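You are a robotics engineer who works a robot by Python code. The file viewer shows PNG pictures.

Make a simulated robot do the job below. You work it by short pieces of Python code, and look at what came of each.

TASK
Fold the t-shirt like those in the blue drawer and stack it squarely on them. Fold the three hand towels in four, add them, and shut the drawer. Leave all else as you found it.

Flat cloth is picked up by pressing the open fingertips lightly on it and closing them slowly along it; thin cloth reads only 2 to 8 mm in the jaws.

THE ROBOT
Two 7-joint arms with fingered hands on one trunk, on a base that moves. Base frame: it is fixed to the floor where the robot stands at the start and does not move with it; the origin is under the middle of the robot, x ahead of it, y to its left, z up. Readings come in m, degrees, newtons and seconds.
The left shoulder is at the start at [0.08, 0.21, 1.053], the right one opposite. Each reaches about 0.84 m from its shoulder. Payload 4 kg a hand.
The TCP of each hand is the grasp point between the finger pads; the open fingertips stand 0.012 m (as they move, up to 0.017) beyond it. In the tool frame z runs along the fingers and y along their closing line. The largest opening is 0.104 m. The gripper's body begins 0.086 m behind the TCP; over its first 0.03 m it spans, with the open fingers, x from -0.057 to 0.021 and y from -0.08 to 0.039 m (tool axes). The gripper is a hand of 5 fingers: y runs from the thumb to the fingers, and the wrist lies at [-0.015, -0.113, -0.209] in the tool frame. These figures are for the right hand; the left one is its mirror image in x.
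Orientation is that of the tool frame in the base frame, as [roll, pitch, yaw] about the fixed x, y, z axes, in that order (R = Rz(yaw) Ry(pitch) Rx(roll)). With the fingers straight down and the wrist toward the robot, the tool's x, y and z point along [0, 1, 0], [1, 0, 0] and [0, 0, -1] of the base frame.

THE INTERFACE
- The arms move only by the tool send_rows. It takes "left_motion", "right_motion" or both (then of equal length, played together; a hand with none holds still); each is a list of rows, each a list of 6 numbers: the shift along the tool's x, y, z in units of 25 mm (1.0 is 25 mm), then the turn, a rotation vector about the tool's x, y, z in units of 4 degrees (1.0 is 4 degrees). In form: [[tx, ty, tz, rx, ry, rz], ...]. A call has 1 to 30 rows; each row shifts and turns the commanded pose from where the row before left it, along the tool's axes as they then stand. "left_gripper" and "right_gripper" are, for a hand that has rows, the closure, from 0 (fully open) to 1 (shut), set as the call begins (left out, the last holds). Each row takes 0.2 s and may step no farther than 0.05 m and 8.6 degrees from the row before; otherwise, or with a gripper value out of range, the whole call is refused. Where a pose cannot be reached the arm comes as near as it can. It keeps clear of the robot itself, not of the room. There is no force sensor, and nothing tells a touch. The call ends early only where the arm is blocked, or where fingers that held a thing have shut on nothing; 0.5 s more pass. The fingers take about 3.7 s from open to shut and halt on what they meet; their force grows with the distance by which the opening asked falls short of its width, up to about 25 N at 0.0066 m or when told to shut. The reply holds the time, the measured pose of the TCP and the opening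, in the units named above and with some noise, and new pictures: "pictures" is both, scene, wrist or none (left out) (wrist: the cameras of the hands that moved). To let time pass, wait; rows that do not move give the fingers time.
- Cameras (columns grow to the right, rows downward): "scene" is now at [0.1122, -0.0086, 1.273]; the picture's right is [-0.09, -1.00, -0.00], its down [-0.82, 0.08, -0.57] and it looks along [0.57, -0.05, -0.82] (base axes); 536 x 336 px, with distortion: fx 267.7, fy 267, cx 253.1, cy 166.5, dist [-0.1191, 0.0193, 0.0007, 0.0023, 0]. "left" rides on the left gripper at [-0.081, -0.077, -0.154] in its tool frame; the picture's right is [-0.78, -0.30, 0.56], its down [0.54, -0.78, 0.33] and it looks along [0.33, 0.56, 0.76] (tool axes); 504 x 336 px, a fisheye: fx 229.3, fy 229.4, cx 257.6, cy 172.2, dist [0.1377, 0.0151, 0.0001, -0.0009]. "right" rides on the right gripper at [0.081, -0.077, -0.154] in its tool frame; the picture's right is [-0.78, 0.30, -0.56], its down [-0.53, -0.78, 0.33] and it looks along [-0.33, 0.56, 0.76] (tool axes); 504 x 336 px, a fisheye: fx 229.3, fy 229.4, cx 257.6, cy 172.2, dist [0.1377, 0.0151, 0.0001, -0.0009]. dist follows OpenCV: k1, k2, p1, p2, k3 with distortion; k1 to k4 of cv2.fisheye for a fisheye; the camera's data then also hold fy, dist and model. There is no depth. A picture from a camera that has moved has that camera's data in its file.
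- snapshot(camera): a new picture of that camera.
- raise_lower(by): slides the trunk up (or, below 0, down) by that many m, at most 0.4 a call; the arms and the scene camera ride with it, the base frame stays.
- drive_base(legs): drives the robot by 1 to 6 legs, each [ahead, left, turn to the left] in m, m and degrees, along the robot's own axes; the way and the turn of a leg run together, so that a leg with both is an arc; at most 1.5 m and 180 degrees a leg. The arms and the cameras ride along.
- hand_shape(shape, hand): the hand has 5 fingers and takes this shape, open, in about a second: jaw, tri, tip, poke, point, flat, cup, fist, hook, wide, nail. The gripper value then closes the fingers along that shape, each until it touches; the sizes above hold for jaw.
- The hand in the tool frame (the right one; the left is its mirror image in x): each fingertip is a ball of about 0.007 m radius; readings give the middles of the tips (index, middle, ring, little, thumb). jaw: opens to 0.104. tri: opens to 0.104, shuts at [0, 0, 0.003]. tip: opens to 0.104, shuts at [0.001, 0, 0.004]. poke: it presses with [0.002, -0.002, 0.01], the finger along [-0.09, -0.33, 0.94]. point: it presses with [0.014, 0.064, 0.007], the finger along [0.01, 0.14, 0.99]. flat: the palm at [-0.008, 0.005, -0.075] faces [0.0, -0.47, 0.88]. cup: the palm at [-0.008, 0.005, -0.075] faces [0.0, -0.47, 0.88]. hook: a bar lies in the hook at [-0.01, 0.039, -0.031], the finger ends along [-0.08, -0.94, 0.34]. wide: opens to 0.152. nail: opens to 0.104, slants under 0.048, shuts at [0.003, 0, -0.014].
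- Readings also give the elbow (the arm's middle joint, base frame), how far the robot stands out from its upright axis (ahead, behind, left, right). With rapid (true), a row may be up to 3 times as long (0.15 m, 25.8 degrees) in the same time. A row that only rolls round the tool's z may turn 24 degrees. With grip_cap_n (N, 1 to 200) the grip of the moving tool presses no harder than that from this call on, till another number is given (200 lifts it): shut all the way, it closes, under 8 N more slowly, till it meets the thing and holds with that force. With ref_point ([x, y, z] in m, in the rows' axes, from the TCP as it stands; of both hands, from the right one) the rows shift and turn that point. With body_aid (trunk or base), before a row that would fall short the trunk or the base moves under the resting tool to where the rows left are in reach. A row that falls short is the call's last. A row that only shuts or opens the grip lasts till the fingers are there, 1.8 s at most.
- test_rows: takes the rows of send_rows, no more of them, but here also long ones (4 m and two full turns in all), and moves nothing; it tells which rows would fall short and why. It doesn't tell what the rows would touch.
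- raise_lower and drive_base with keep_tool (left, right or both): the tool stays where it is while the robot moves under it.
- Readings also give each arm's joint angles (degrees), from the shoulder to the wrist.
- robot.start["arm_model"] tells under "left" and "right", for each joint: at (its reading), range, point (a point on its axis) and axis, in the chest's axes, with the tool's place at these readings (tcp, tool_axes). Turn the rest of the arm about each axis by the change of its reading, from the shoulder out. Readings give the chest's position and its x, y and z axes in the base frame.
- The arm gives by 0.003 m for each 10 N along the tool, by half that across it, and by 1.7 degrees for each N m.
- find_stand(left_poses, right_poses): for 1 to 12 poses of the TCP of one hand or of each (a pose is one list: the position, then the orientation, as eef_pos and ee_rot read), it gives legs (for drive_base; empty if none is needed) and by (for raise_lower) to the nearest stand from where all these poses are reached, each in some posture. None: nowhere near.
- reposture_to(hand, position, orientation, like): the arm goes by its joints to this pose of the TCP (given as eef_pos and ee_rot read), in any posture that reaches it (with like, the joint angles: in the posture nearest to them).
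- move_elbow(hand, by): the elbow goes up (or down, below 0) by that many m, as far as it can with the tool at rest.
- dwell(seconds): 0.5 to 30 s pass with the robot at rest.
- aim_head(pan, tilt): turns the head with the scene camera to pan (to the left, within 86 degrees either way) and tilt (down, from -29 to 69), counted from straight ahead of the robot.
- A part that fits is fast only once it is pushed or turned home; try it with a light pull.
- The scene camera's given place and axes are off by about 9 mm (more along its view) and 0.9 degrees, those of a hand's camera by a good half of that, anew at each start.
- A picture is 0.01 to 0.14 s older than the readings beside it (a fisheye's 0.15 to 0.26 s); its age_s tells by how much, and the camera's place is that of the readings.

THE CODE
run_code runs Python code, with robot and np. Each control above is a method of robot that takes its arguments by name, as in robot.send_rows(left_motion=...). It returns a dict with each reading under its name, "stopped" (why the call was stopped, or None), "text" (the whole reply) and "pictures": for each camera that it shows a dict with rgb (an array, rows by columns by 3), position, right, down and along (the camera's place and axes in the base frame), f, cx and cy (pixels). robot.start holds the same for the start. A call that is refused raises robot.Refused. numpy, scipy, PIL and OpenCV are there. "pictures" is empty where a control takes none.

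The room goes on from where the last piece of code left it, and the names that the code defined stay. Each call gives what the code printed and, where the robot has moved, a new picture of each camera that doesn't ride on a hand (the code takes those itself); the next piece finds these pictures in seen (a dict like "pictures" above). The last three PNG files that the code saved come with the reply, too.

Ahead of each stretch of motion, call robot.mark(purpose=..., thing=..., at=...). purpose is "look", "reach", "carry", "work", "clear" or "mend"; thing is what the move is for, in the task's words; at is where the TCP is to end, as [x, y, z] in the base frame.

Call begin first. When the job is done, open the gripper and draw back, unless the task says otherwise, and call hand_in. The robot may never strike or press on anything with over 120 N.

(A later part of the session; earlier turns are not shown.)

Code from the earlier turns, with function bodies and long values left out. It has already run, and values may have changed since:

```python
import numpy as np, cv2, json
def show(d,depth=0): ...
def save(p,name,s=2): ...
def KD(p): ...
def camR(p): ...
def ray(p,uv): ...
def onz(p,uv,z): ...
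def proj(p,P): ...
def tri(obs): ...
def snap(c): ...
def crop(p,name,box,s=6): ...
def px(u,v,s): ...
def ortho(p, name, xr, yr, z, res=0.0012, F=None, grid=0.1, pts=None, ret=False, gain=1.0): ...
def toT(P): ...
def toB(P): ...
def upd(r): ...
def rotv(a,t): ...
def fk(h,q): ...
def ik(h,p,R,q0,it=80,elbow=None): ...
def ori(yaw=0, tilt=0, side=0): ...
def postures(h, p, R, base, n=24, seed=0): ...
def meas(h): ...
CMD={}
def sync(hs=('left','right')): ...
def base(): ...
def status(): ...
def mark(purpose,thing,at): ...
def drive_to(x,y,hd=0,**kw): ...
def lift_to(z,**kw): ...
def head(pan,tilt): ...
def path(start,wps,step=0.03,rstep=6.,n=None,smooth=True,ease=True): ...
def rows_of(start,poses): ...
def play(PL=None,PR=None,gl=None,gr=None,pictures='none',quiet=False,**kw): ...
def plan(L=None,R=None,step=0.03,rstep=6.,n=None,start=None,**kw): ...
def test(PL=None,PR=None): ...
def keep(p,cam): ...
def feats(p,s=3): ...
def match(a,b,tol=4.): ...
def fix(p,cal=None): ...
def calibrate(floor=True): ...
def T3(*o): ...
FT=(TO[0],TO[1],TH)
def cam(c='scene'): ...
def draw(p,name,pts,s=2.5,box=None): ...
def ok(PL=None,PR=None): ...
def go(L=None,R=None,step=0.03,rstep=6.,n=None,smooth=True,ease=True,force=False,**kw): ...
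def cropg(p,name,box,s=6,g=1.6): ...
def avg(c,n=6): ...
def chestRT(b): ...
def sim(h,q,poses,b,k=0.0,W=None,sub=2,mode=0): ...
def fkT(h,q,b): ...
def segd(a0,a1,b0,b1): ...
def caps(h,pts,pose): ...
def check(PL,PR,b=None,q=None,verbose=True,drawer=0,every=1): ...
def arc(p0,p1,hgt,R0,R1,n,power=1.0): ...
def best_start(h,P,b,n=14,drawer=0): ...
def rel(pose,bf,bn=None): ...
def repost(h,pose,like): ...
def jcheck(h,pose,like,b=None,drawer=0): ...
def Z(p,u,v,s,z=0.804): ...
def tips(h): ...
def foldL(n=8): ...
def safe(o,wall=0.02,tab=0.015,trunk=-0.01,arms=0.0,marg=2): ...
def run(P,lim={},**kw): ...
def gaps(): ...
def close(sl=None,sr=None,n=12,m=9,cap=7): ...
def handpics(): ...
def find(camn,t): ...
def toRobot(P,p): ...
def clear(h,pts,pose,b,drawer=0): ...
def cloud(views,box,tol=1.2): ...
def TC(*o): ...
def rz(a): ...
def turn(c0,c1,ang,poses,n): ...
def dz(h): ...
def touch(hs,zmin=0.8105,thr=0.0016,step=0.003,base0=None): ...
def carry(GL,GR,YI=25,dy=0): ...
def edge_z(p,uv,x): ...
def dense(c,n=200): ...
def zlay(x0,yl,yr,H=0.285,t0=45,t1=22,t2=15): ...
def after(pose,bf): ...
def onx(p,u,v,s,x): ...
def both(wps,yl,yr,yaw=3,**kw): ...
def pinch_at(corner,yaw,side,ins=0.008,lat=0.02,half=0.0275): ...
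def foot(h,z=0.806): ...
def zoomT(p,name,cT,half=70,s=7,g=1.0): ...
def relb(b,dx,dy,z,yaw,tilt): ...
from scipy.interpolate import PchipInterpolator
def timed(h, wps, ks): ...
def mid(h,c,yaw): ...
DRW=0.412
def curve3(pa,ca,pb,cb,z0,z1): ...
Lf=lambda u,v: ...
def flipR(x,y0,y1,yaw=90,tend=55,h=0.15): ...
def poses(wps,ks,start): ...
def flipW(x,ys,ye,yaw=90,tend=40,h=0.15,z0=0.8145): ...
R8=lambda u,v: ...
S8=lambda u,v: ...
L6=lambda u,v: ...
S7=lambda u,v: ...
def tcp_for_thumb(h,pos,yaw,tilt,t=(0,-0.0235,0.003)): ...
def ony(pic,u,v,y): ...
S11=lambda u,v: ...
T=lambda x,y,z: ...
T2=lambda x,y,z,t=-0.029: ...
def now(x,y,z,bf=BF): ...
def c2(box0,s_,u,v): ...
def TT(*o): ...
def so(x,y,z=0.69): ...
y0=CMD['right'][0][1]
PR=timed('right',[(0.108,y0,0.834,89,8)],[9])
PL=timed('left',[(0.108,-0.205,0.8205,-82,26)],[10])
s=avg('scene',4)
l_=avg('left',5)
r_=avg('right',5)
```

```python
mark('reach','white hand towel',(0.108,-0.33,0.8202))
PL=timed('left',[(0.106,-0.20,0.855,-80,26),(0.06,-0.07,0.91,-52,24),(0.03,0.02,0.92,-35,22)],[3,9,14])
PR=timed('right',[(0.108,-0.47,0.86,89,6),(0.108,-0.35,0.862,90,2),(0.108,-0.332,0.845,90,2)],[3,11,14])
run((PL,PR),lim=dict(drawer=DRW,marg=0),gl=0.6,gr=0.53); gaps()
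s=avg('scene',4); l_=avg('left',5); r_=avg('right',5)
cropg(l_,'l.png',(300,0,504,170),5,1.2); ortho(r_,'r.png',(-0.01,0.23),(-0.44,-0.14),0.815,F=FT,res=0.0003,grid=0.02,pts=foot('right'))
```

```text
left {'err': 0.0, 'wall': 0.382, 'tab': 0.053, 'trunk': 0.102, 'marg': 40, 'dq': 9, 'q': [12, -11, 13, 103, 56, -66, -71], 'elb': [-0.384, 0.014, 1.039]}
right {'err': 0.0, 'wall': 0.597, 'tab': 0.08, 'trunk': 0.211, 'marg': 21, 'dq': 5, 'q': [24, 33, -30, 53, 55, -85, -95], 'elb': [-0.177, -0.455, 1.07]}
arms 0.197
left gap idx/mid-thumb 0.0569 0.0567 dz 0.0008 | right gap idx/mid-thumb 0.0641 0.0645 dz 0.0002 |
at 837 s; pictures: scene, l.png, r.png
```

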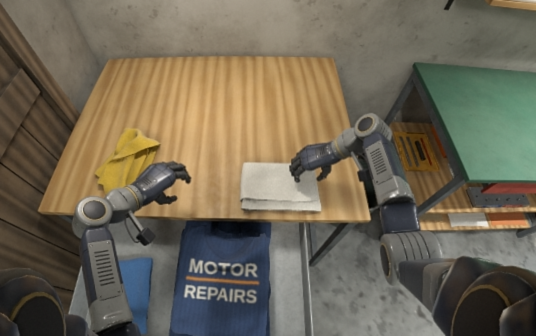

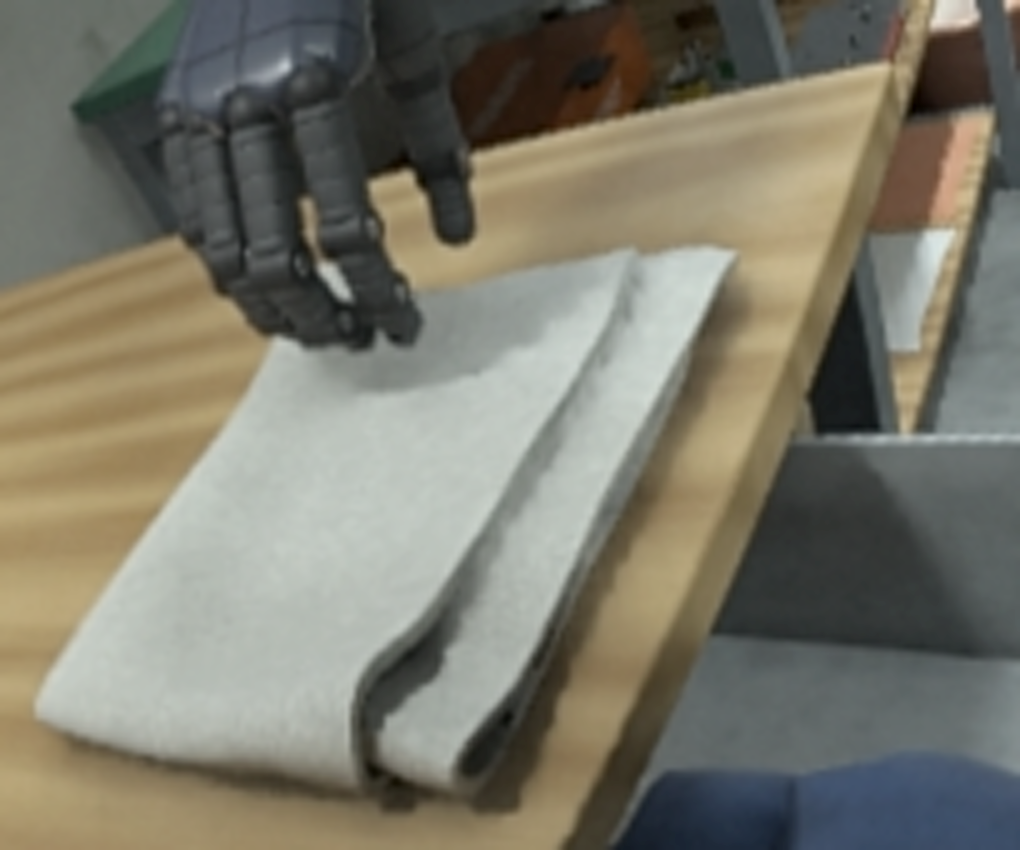

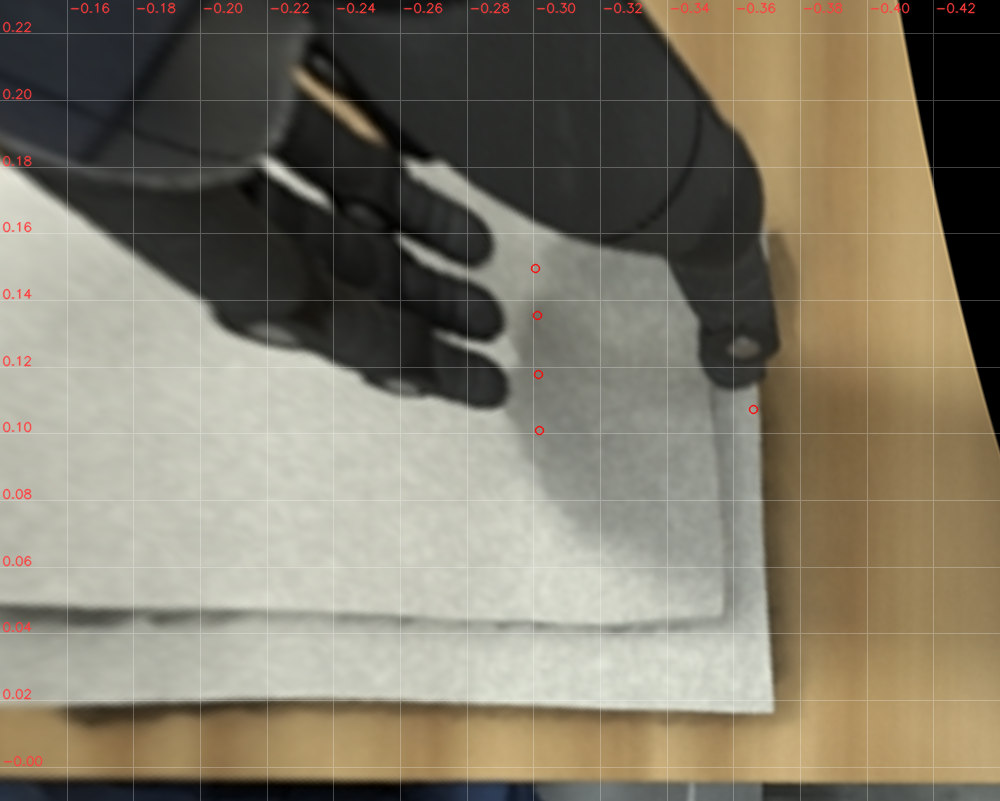

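```python
PR=timed('right',[(0.105,-0.299,0.836,90,2),(0.105,-0.299,0.8202,90,2)],[4,7])
run((None,PR),lim=dict(drawer=DRW,marg=0)); gaps()
close(None,0.0); gaps()
p=CMD['right'][0]
mark('carry','white hand towel',(-0.25,0.205,0.725))
PR=timed('right',[(p[0],p[1]+0.002,0.84,90,2),(p[0],p[1]+0.02,0.88,90,2)],[3,7])
run((None,PR),lim=dict(drawer=DRW,marg=0),grip_cap_n=14); gaps()
s=avg('scene',4); l_=avg('left',5); r_=avg('right',5)
cropg(l_,'l.png',(300,0,504,170),5,1.3); save(r_,'r.png',2); cropg(s,'s.png',(220,120,360,230),7,1.2)
```

```text
left {'err': 0.0, 'wall': 0.381, 'tab': 0.146, 'trunk': 0.099, 'marg': 43, 'dq': 0, 'q': [12, -11, 13, 104, 57, -66, -71], 'elb': [-0.387, 0.013, 1.04]}
right {'err': 0.0, 'wall': 0.598, 'tab': 0.057, 'trunk': 0.205, 'marg': 31, 'dq': 1, 'q': [19, 32, -28, 49, 54, -79, -95], 'elb': [-0.177, -0.439, 1.066]}
arms 0.26
left gap idx/mid-thumb 0.0569 0.0567 dz 0.0008 | right gap idx/mid-thumb 0.0649 0.0654 dz 0.0037 | 
left gap idx/mid-thumb 0.0569 0.0567 dz 0.0008 | right gap idx/mid-thumb 0.0247 0.0263 dz 0.0046 | 
left {'err': 0.0, 'wall': 0.382, 'tab': 0.146, 'trunk': 0.099, 'marg': 44, 'dq': 0, 'q': [12, -11, 13, 103, 57, -66, -71], 'elb': [-0.387, 0.014, 1.04]}
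right {'err': 0.0, 'wall': 0.6, 'tab': 0.063, 'trunk': 0.205, 'marg': 29, 'dq': 2, 'q': [18, 32, -28, 61, 53, -86, -85], 'elb': [-0.178, -0.438, 1.066]}
arms 0.237
left gap idx/mid-thumb 0.0569 0.0567 dz 0.0008 | right gap idx/mid-thumb 0.0199 0.0219 dz 0.0007 |
at 846 s; pictures: scene, l.png, r.png, s.png
```

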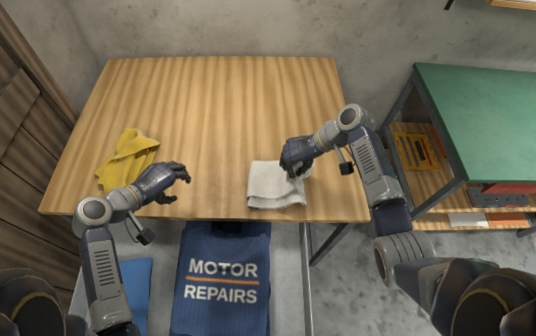

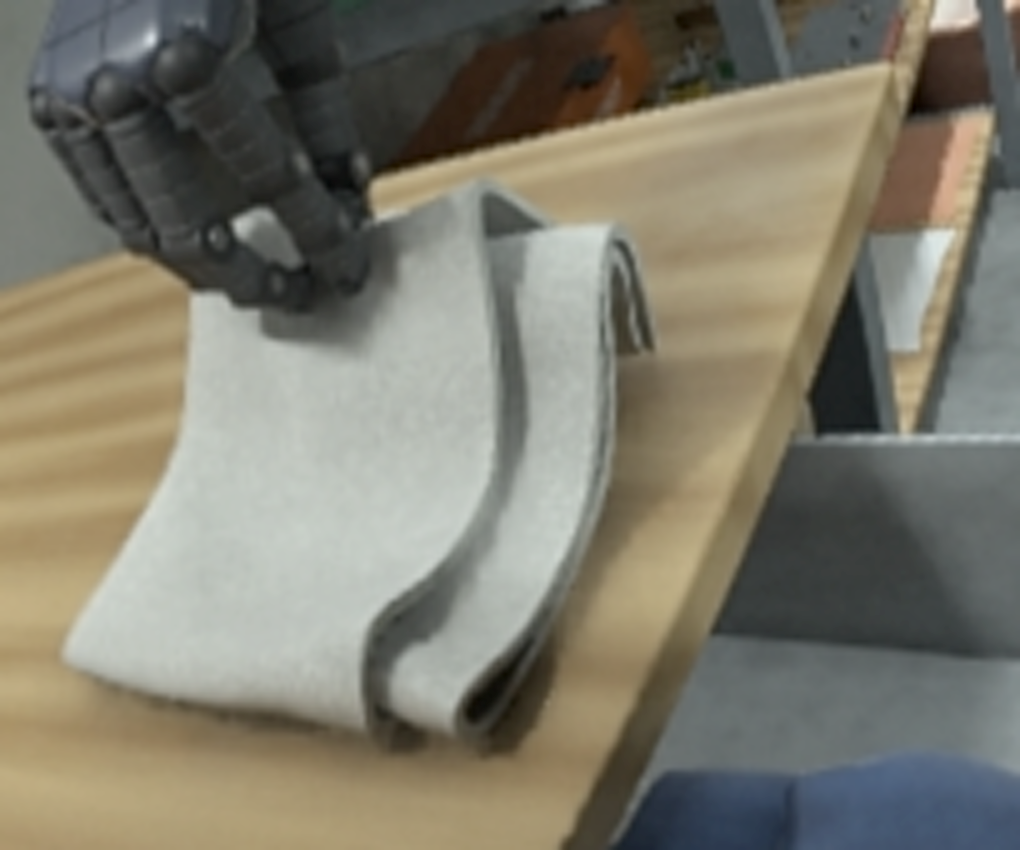

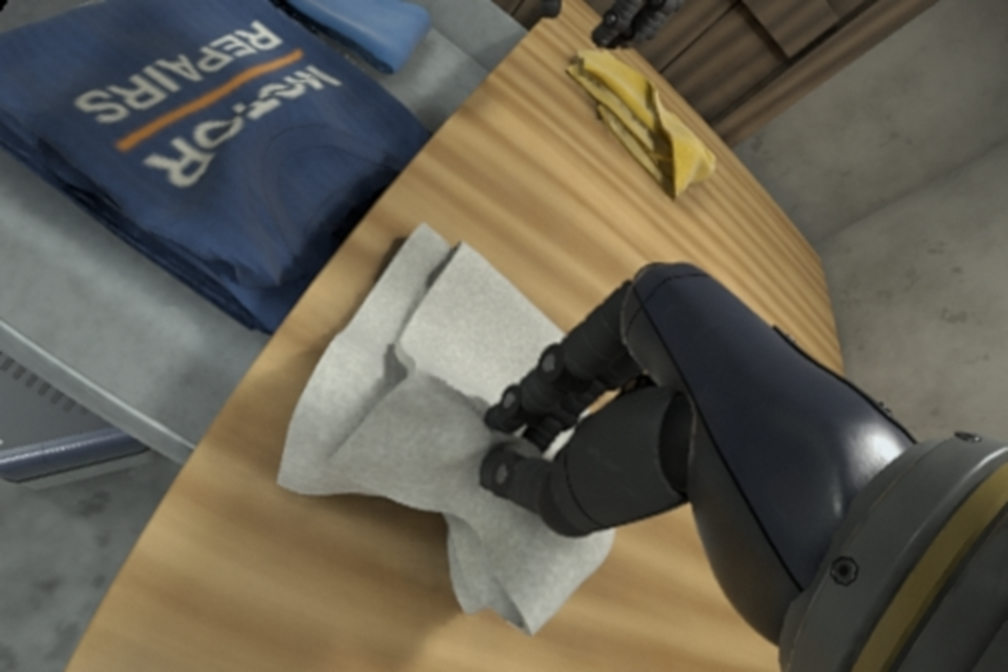

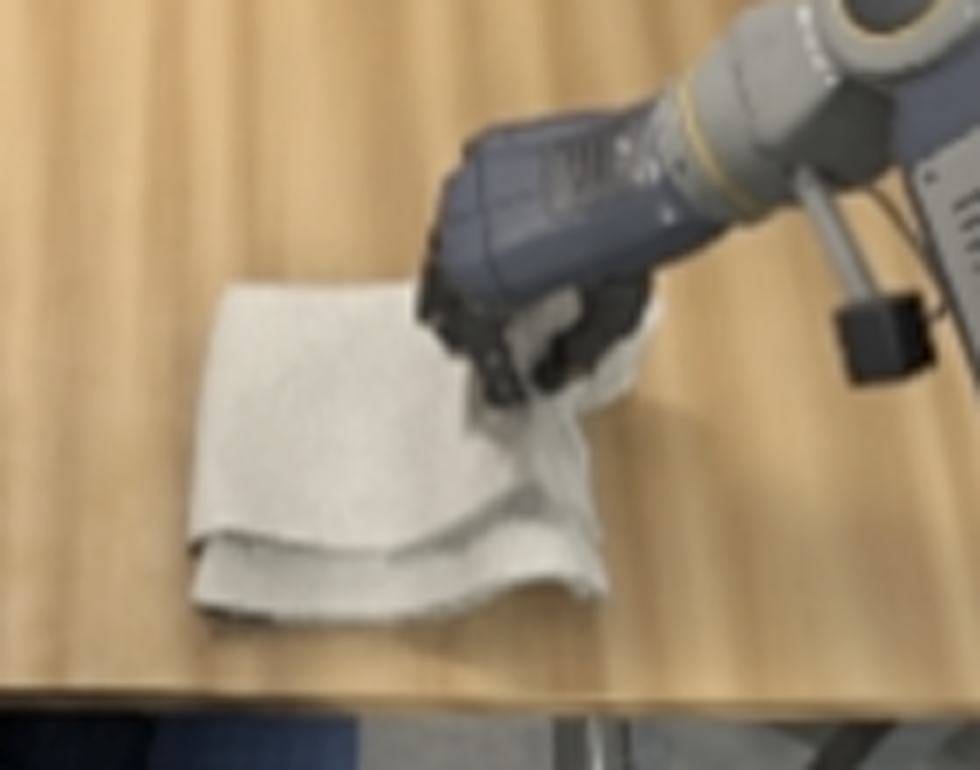

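```python
PR=timed('right',[(0.105,-0.245,0.925,90,2),(0.105,-0.21,0.965,88,2)],[4,8])
run((None,PR),lim=dict(drawer=DRW,marg=0)); gaps()
s=avg('scene',4); l_=avg('left',5); r_=avg('right',5)
cropg(l_,'l.png',(280,0,484,170),5,1.3); save(r_,'r.png',2); cropg(s,'s.png',(220,110,360,230),7,1.2)
```

```text
left {'err': 0.0, 'wall': 0.381, 'tab': 0.147, 'trunk': 0.099, 'marg': 43, 'dq': 0, 'q': [12, -11, 13, 104, 57, -66, -71], 'elb': [-0.387, 0.013, 1.039]}
right {'err': 0.0, 'wall': 0.6, 'tab': 0.129, 'trunk': 0.206, 'marg': 26, 'dq': 3, 'q': [12, 36, -31, 73, 54, -89, -65], 'elb': [-0.153, -0.428, 1.077]}
arms 0.183
left gap idx/mid-thumb 0.0569 0.0567 dz 0.0007 | right gap idx/mid-thumb 0.0199 0.0219 dz 0.0004 |
at 849 s; pictures: scene, l.png, r.png, s.png
```

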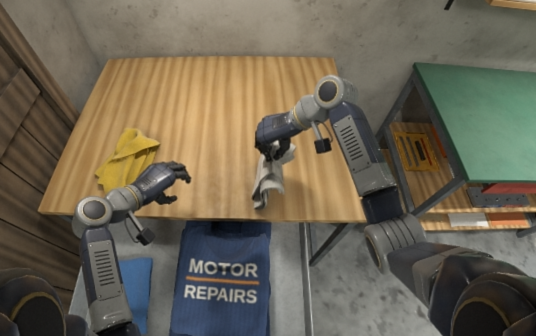

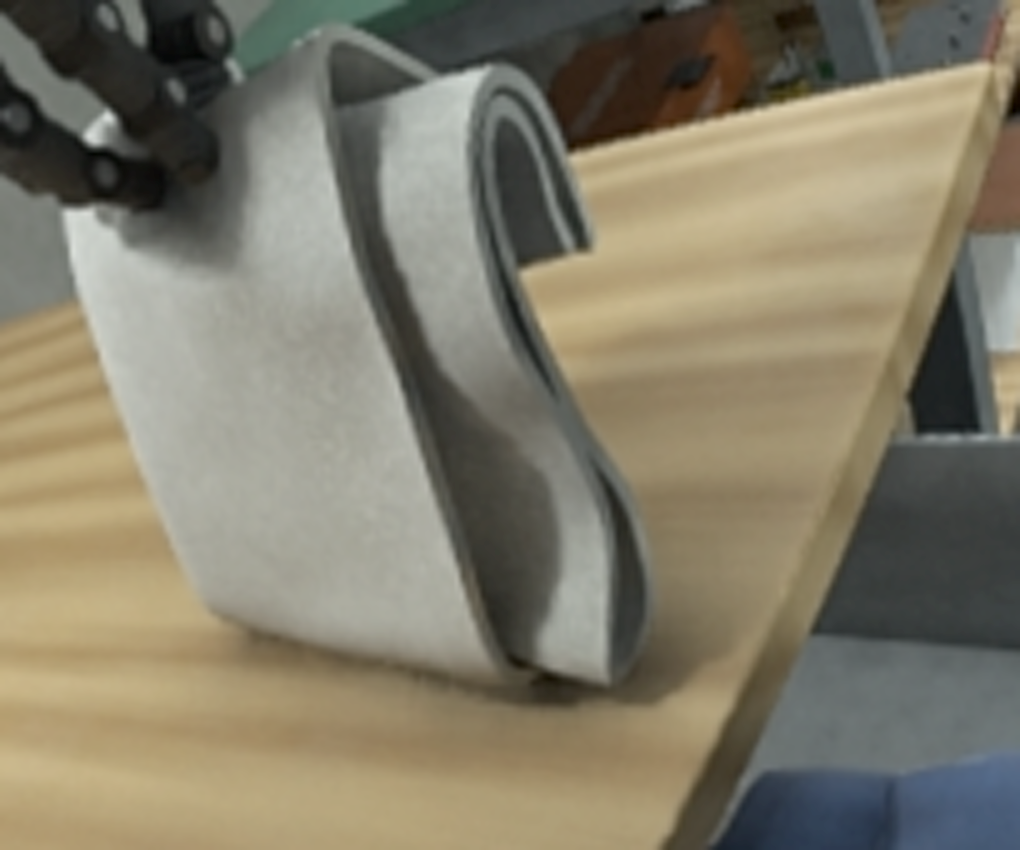

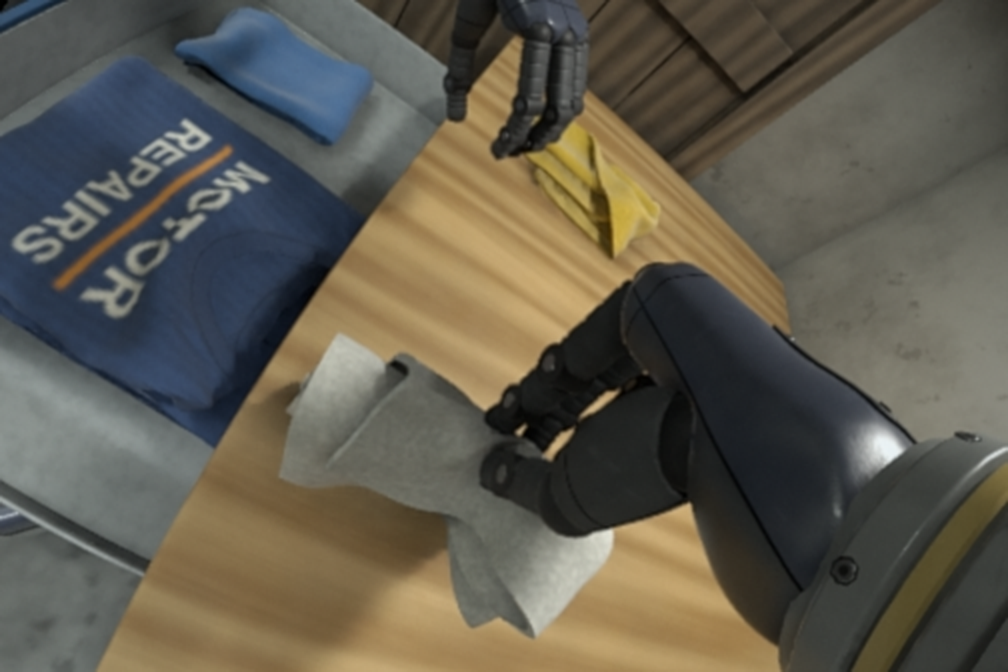

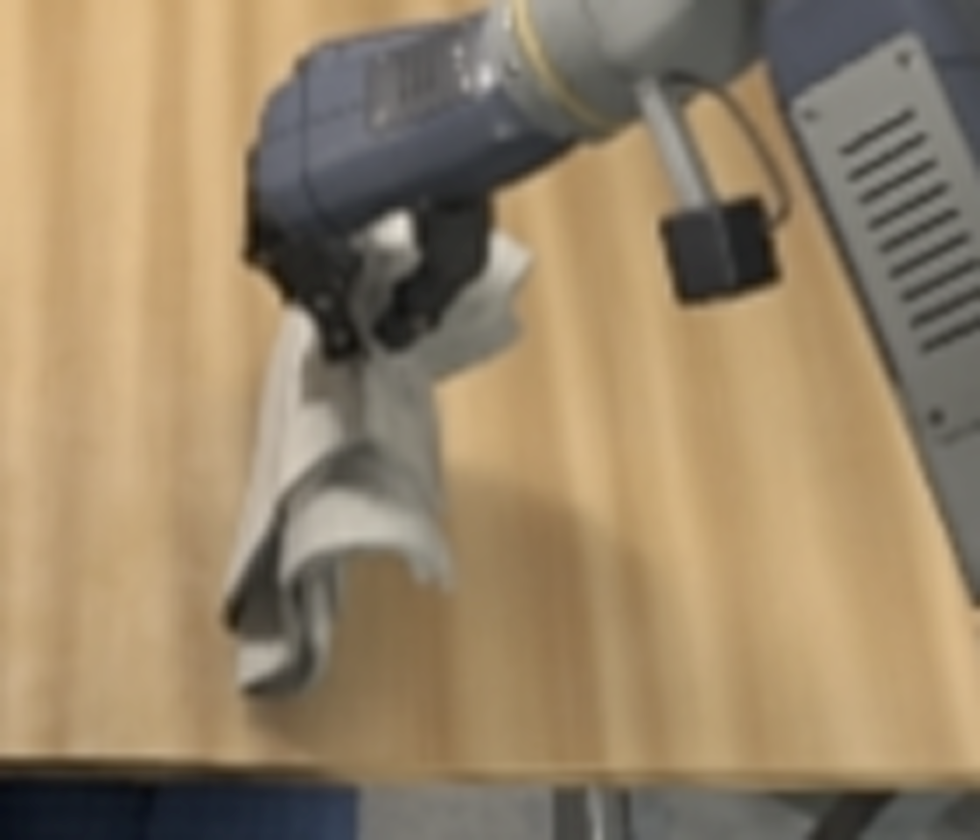

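```python
BF=np.array([-0.737,0.138,0,1.22])
pr=now(-0.085,0.21,0.915,BF); pl=now(-0.30,0.41,0.91,BF)
PR=timed('right',[(0.125,-0.19,1.01,72,2),(*pr,5,2)],[6,20])
PL=timed('left',[(*pl,-7,26)],[12]); PL+= [PL[-1]]*(len(PR)-len(PL))
run((PL,PR),lim=dict(drawer=DRW,marg=0)); gaps()
r=drive_to(-0.737,0.138,0); status(); gaps()
s=avg('scene',5); r_=avg('right',5); l_=avg('left',5)
cropg(l_,'l.png',(290,0,430,165),6,1.3); save(r_,'r.png',2); cropg(s,'s.png',(185,65,295,235),5.5,1.3)
```

```text
left {'err': 0.0, 'wall': 0.38, 'tab': 0.152, 'trunk': 0.091, 'marg': 26, 'dq': 3, 'q': [16, -12, 12, 121, 39, -57, -39], 'elb': [-0.389, 0.008, 1.04]}
right {'err': 0.0, 'wall': 0.455, 'tab': 0.212, 'trunk': 0.191, 'marg': 26, 'dq': 8, 'q': [-18, 57, -27, 49, 1, -69, 36], 'elb': [-0.077, -0.319, 1.152]}
arms 0.158
left gap idx/mid-thumb 0.0569 0.0567 dz 0.0007 | right gap idx/mid-thumb 0.0143 0.0193 dz 0.0002 | 
t 857.8 base [-0.737  0.135  0.1    1.329] stands [0.7, 0.27, 0.36, 0.29]
left [-0.2967  0.4072  1.0204] z [ 0.44 -0.05 -0.9 ] y [ 0.89 -0.11  0.44] w 0.0416 err [0. 0. 0.] q [16, -13, 12, 122, 40, -57, -40] elb [-0.74  0.32  1.04]
right [-0.0819  0.2073  1.0249] z [ 0.04  0.01 -1.  ] y [1.   0.09 0.04] w 0.0 err [0. 0. 0.] q [-19, 56, -25, 50, -1, -70, 35] elb [-0.43 -0.    1.15]
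left gap idx/mid-thumb 0.0569 0.0567 dz 0.0 | right gap idx/mid-thumb 0.0143 0.0193 dz 0.0 |
at 860 s; pictures: scene, l.png, r.png, s.png
```

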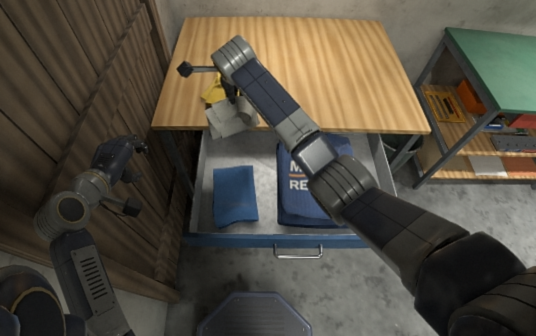

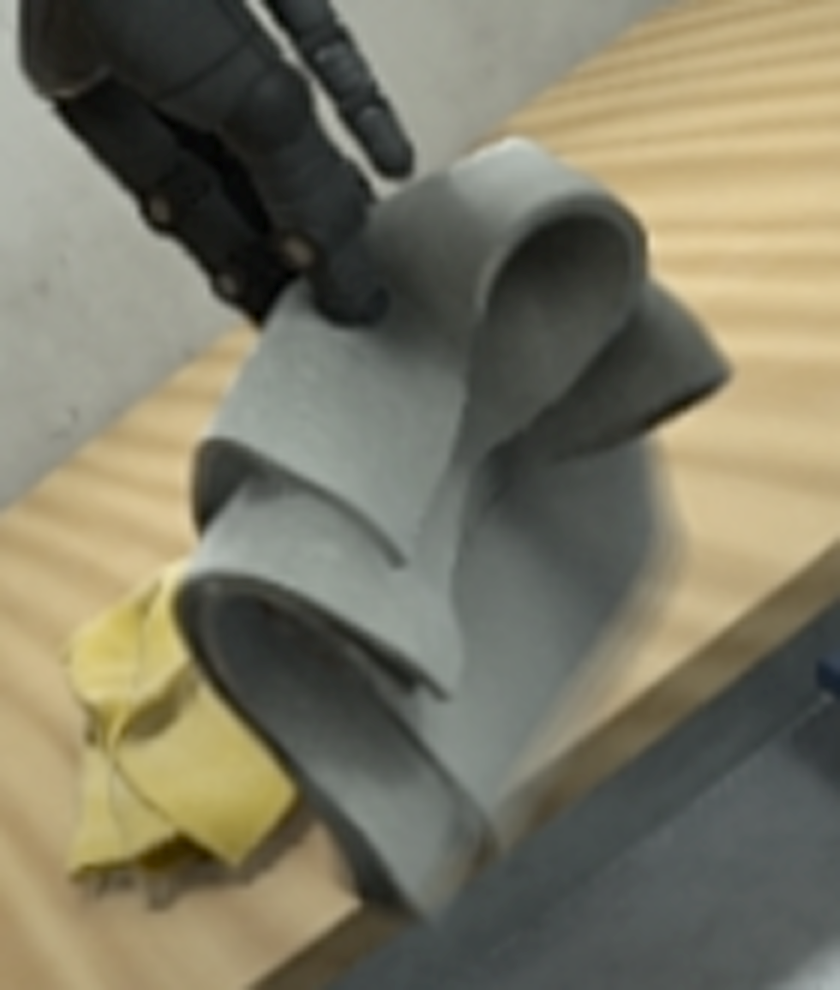

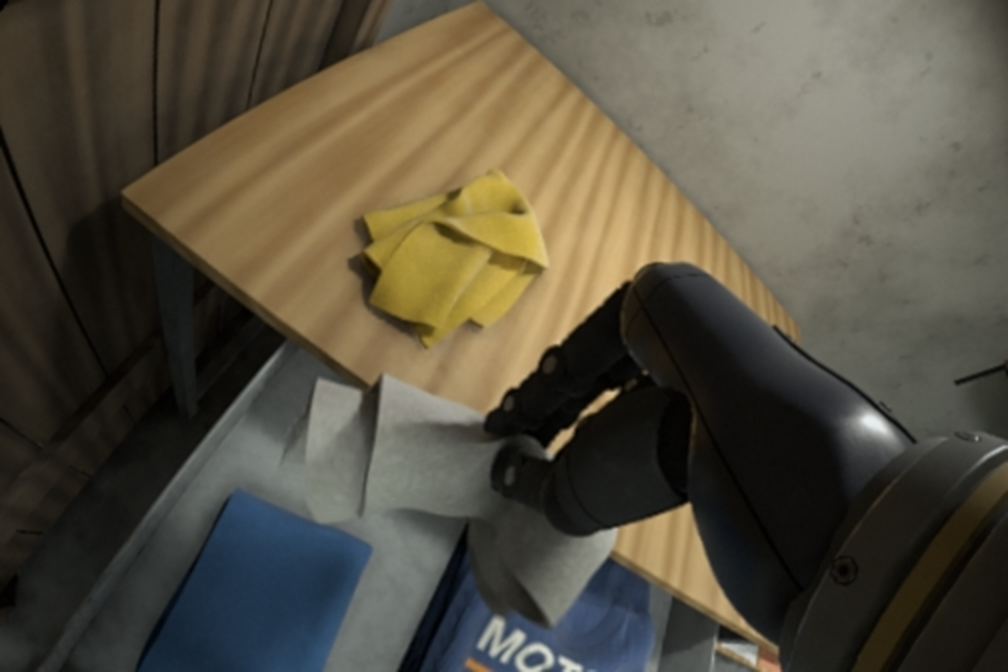

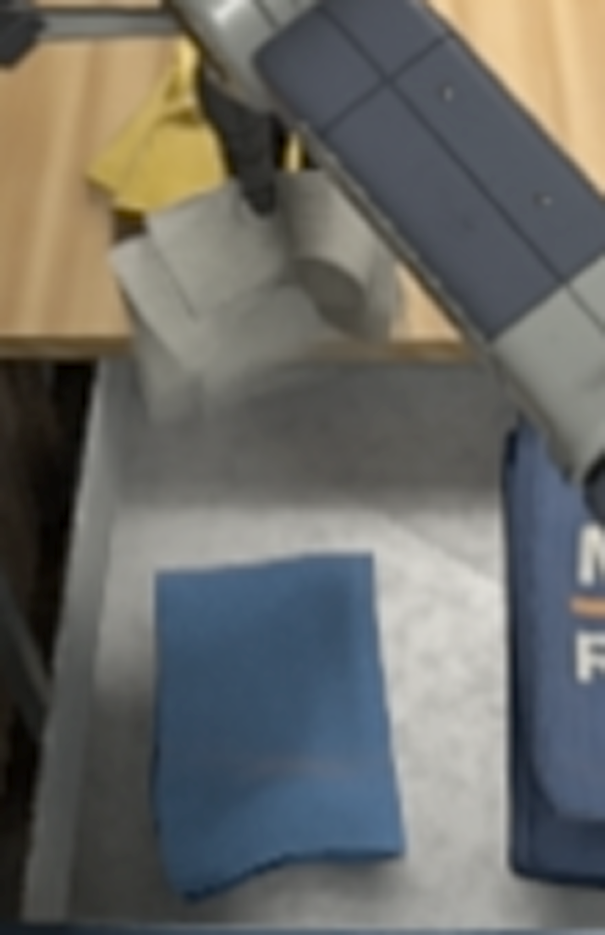

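```python
s=avg('scene',6); r_=avg('right',6); l_=avg('left',6)
cropg(l_,'l.png',(290,0,430,185),5.5,1.3); cropg(r_,'r.png',(120,170,330,330),5,1.5); cropg(s,'s.png',(190,80,280,160),10,1.3)
```

```text
at 862 s; pictures: l.png, r.png, s.png
```

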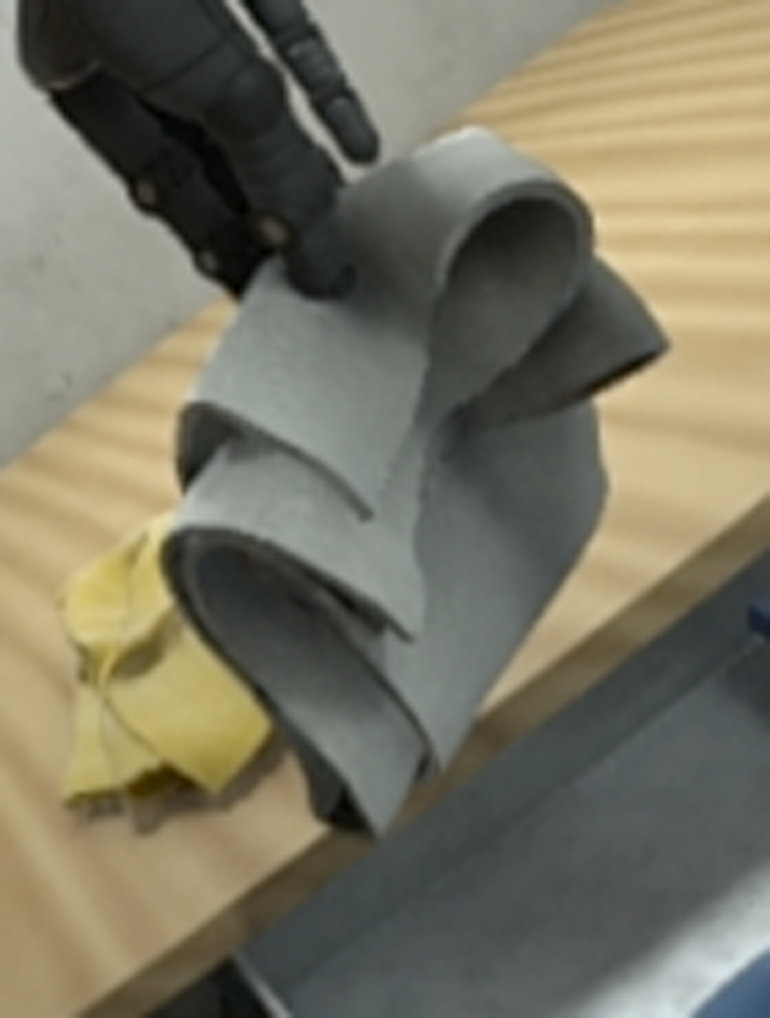

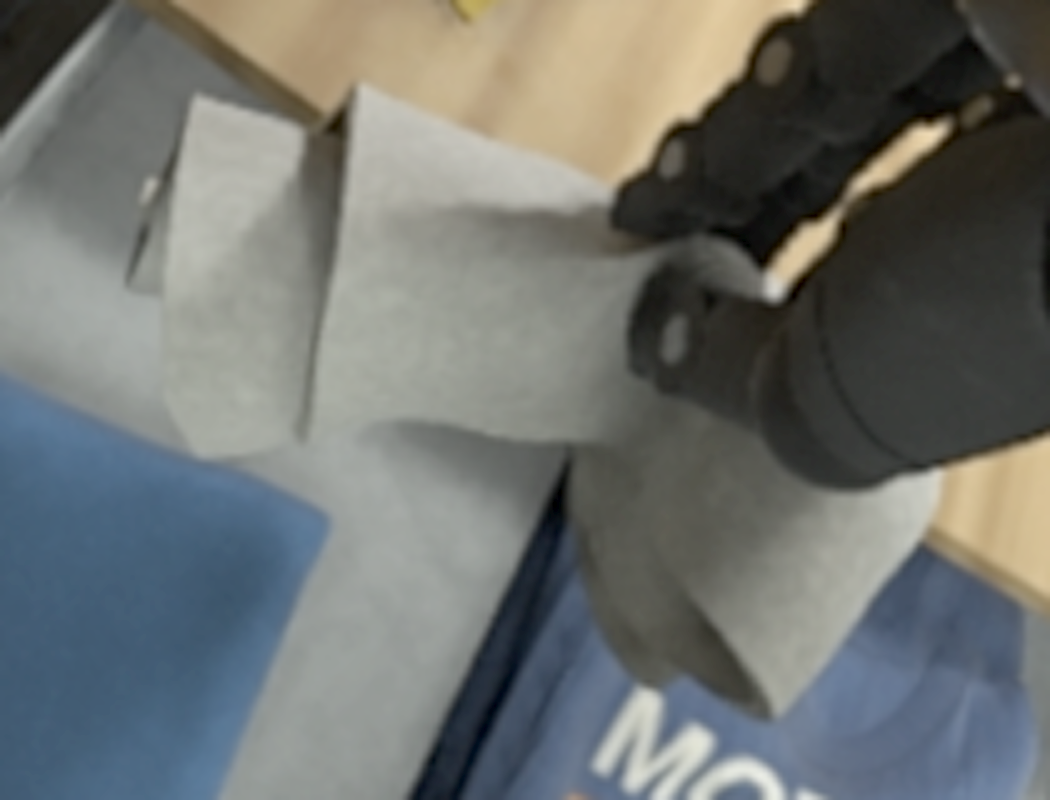

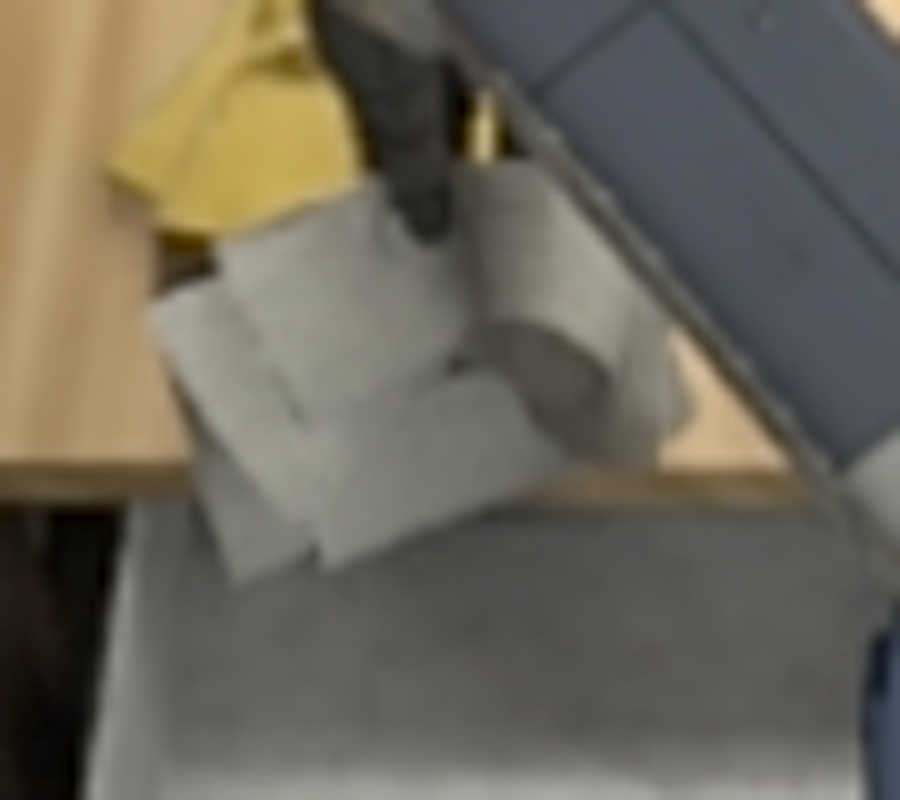

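```python
lift_to(1.22)
PR=timed('right',[(-0.082,0.218,0.84,-14,1),(-0.115,0.217,0.815,-13,0),(-0.168,0.213,0.792,-6,-1),(-0.218,0.208,0.768,0,-2)],[5,8,13,18])
run((None,PR),lim=dict(drawer=DRW,marg=0))
l_=avg('left',5); r_=avg('right',5); s=avg('scene',5); gaps()
cropg(l_,'l.png',(350,110,504,265),6.3,1.6); cropg(r_,'r.png',(100,110,360,336),4,1.4); cropg(s,'s.png',(170,110,330,260),6,1.3)
```

```text
left {'err': 0.0, 'wall': 0.076, 'tab': 0.183, 'trunk': 0.09, 'marg': 25, 'dq': 0, 'q': [16, -13, 12, 122, 40, -57, -40], 'elb': [-0.739, 0.318, 0.931]}
right {'err': 0.0, 'wall': 0.23, 'tab': 0.114, 'trunk': 0.173, 'marg': 22, 'dq': 8, 'q': [-21, 31, -30, 63, -12, -68, 53], 'elb': [-0.523, -0.031, 0.956]}
arms 0.071
left gap idx/mid-thumb 0.0569 0.0567 dz -0.0005 | right gap idx/mid-thumb 0.0143 0.0193 dz -0.0009 |
at 868 s; pictures: scene, l.png, r.png, s.png
```

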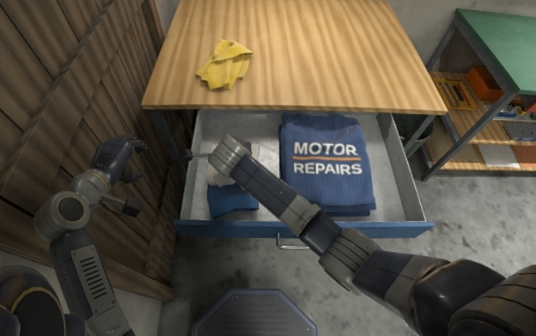

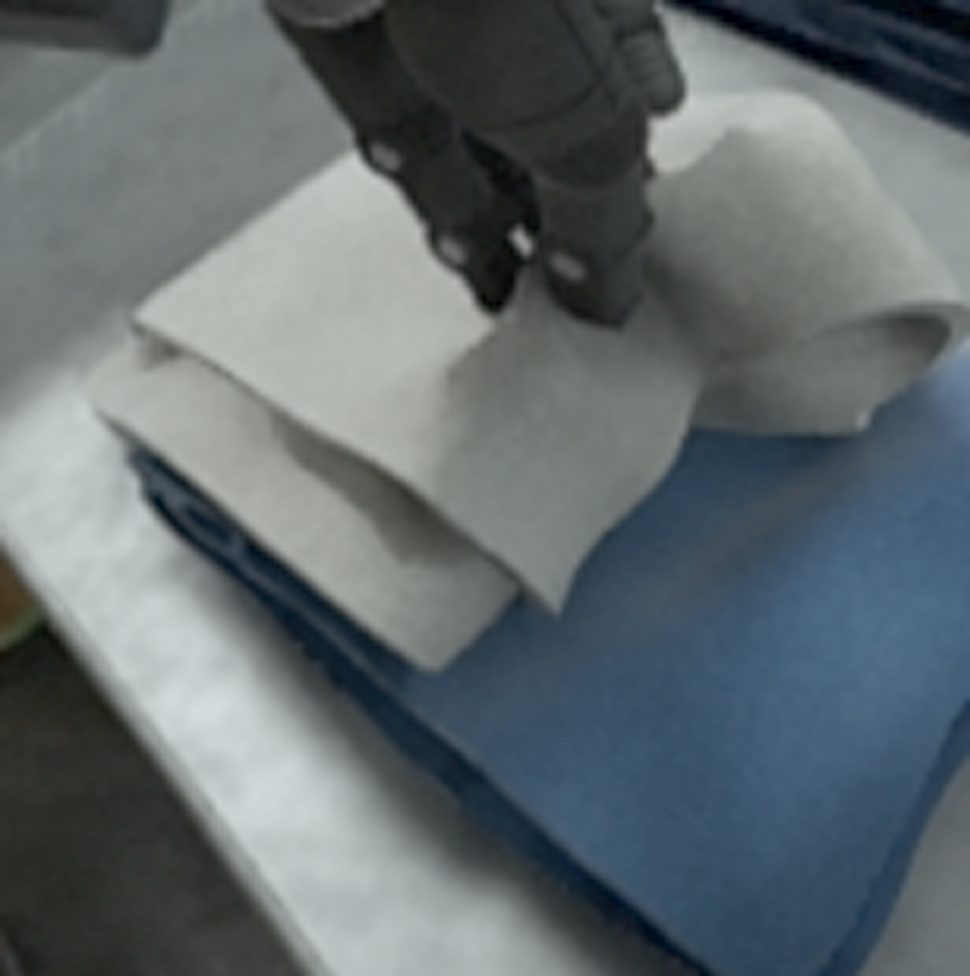

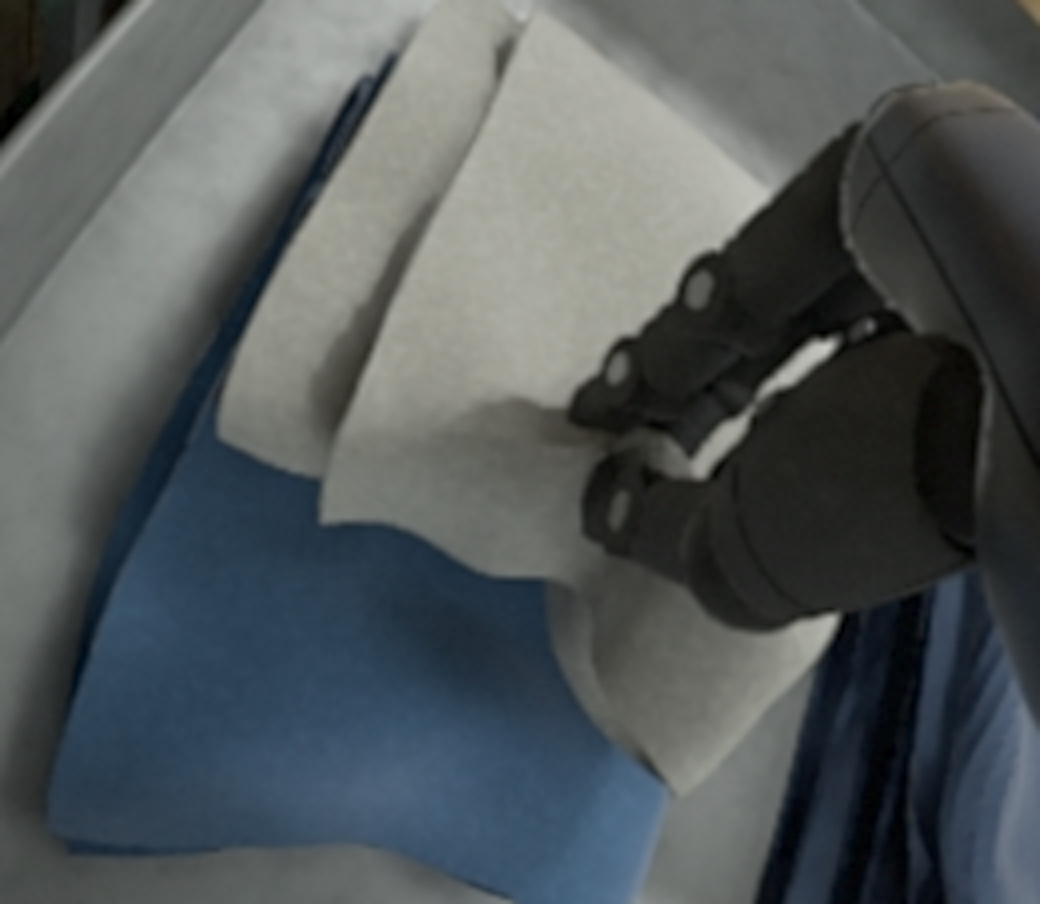

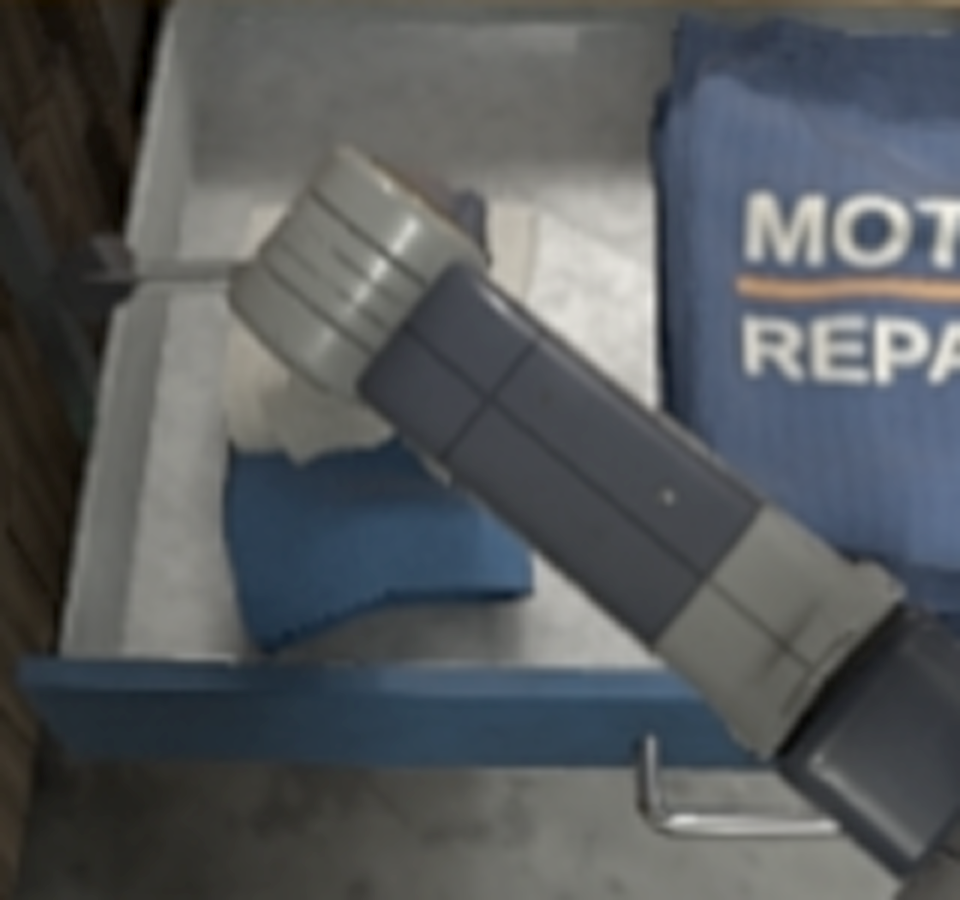

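```python
l_=avg('left',12); r_=avg('right',12)
cropg(l_,'l.png',(385,165,465,230),13,1.8); cropg(r_,'r.png',(135,185,215,255),12,1.6)
print(TT((l_,c2((350,110),6.3,435,668)),(r_,c2((100,110),4,220,437))), TT((l_,c2((350,110),6.3,558,615)),(r_,c2((100,110),4,322,522))),TT((l_,c2((350,110),6.3,133,318)),(r_,c2((100,110),4,535,10))))
```

```text
(array([-0.252,  0.274,  0.714]), array([[-1.6,  0.5],
       [ 1.7,  1.9]])) (array([-0.256,  0.244,  0.709]), array([[-0.9,  0.5],
       [ 1.1,  0.9]])) (array([-0.089,  0.259,  0.708]), array([[-1.3,  0. ],
       [ 0.5,  1.8]]))
at 868 s; pictures: l.png, r.png
```

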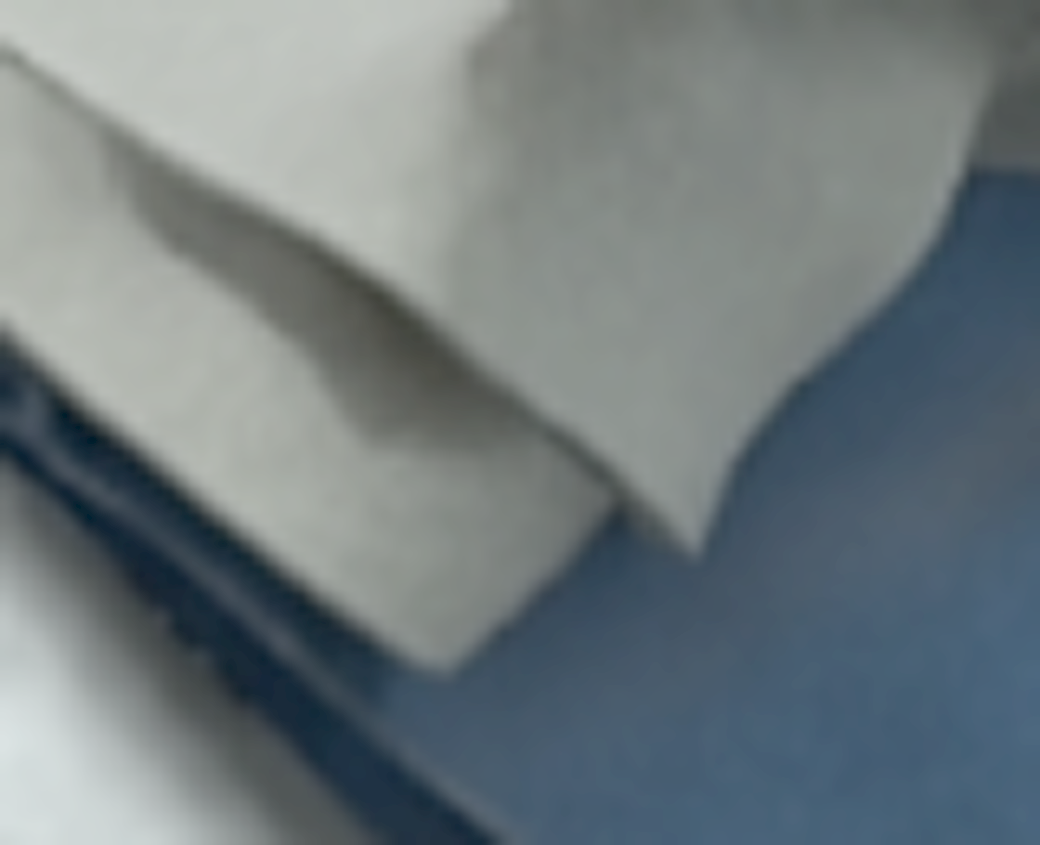

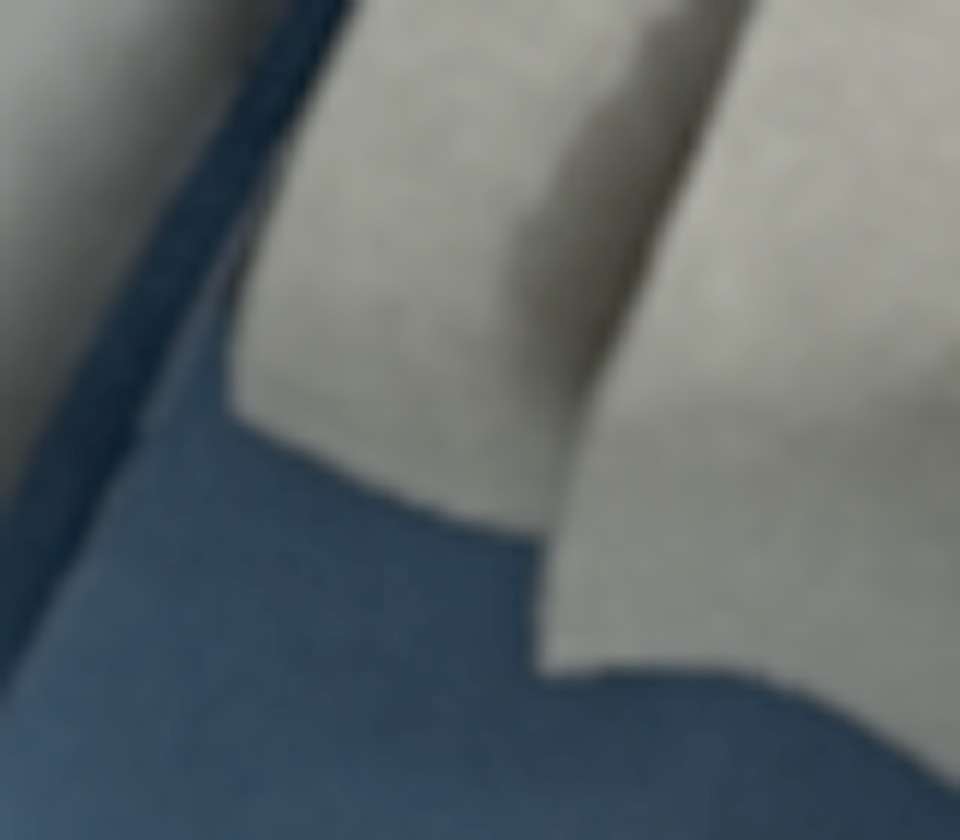

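```python
mark('mend','white hand towel',(-0.25,0.208,0.735))
def timed6(h,wps,ks,start):
    f=PchipInterpolator([0]+list(ks),np.array([start]+[list(w) for w in wps],float))
    return [(f(k)[:3],ori(*f(k)[3:6])) for k in range(1,ks[-1]+1)]
st=[*CMD['right'][0],0,-2,0]
PR=timed6('right',[(-0.205,0.208,0.79,0,-14,5),(-0.205,0.208,0.805,0,-30,12)],[4,10],st)
run((None,PR),lim=dict(drawer=DRW,marg=0))
l_=avg('left',5); r_=avg('right',5); s=avg('scene',5); gaps()
cropg(l_,'l.png',(340,90,504,255),6,1.6); cropg(r_,'r.png',(100,110,360,336),4,1.4); cropg(s,'s.png',(170,110,330,260),6,1.3)
```

```text
left {'err': 0.0, 'wall': 0.076, 'tab': 0.182, 'trunk': 0.09, 'marg': 25, 'dq': 0, 'q': [16, -13, 12, 122, 40, -57, -40], 'elb': [-0.739, 0.318, 0.932]}
right {'err': 0.0, 'wall': 0.26, 'tab': 0.144, 'trunk': 0.174, 'marg': 35, 'dq': 5, 'q': [-20, 48, -16, 44, 16, -80, 37], 'elb': [-0.457, -0.007, 1.008]}
arms 0.078
left gap idx/mid-thumb 0.0569 0.0567 dz -0.0004 | right gap idx/mid-thumb 0.0161 0.0196 dz -0.0007 |
at 871 s; pictures: scene, l.png, r.png, s.png
```

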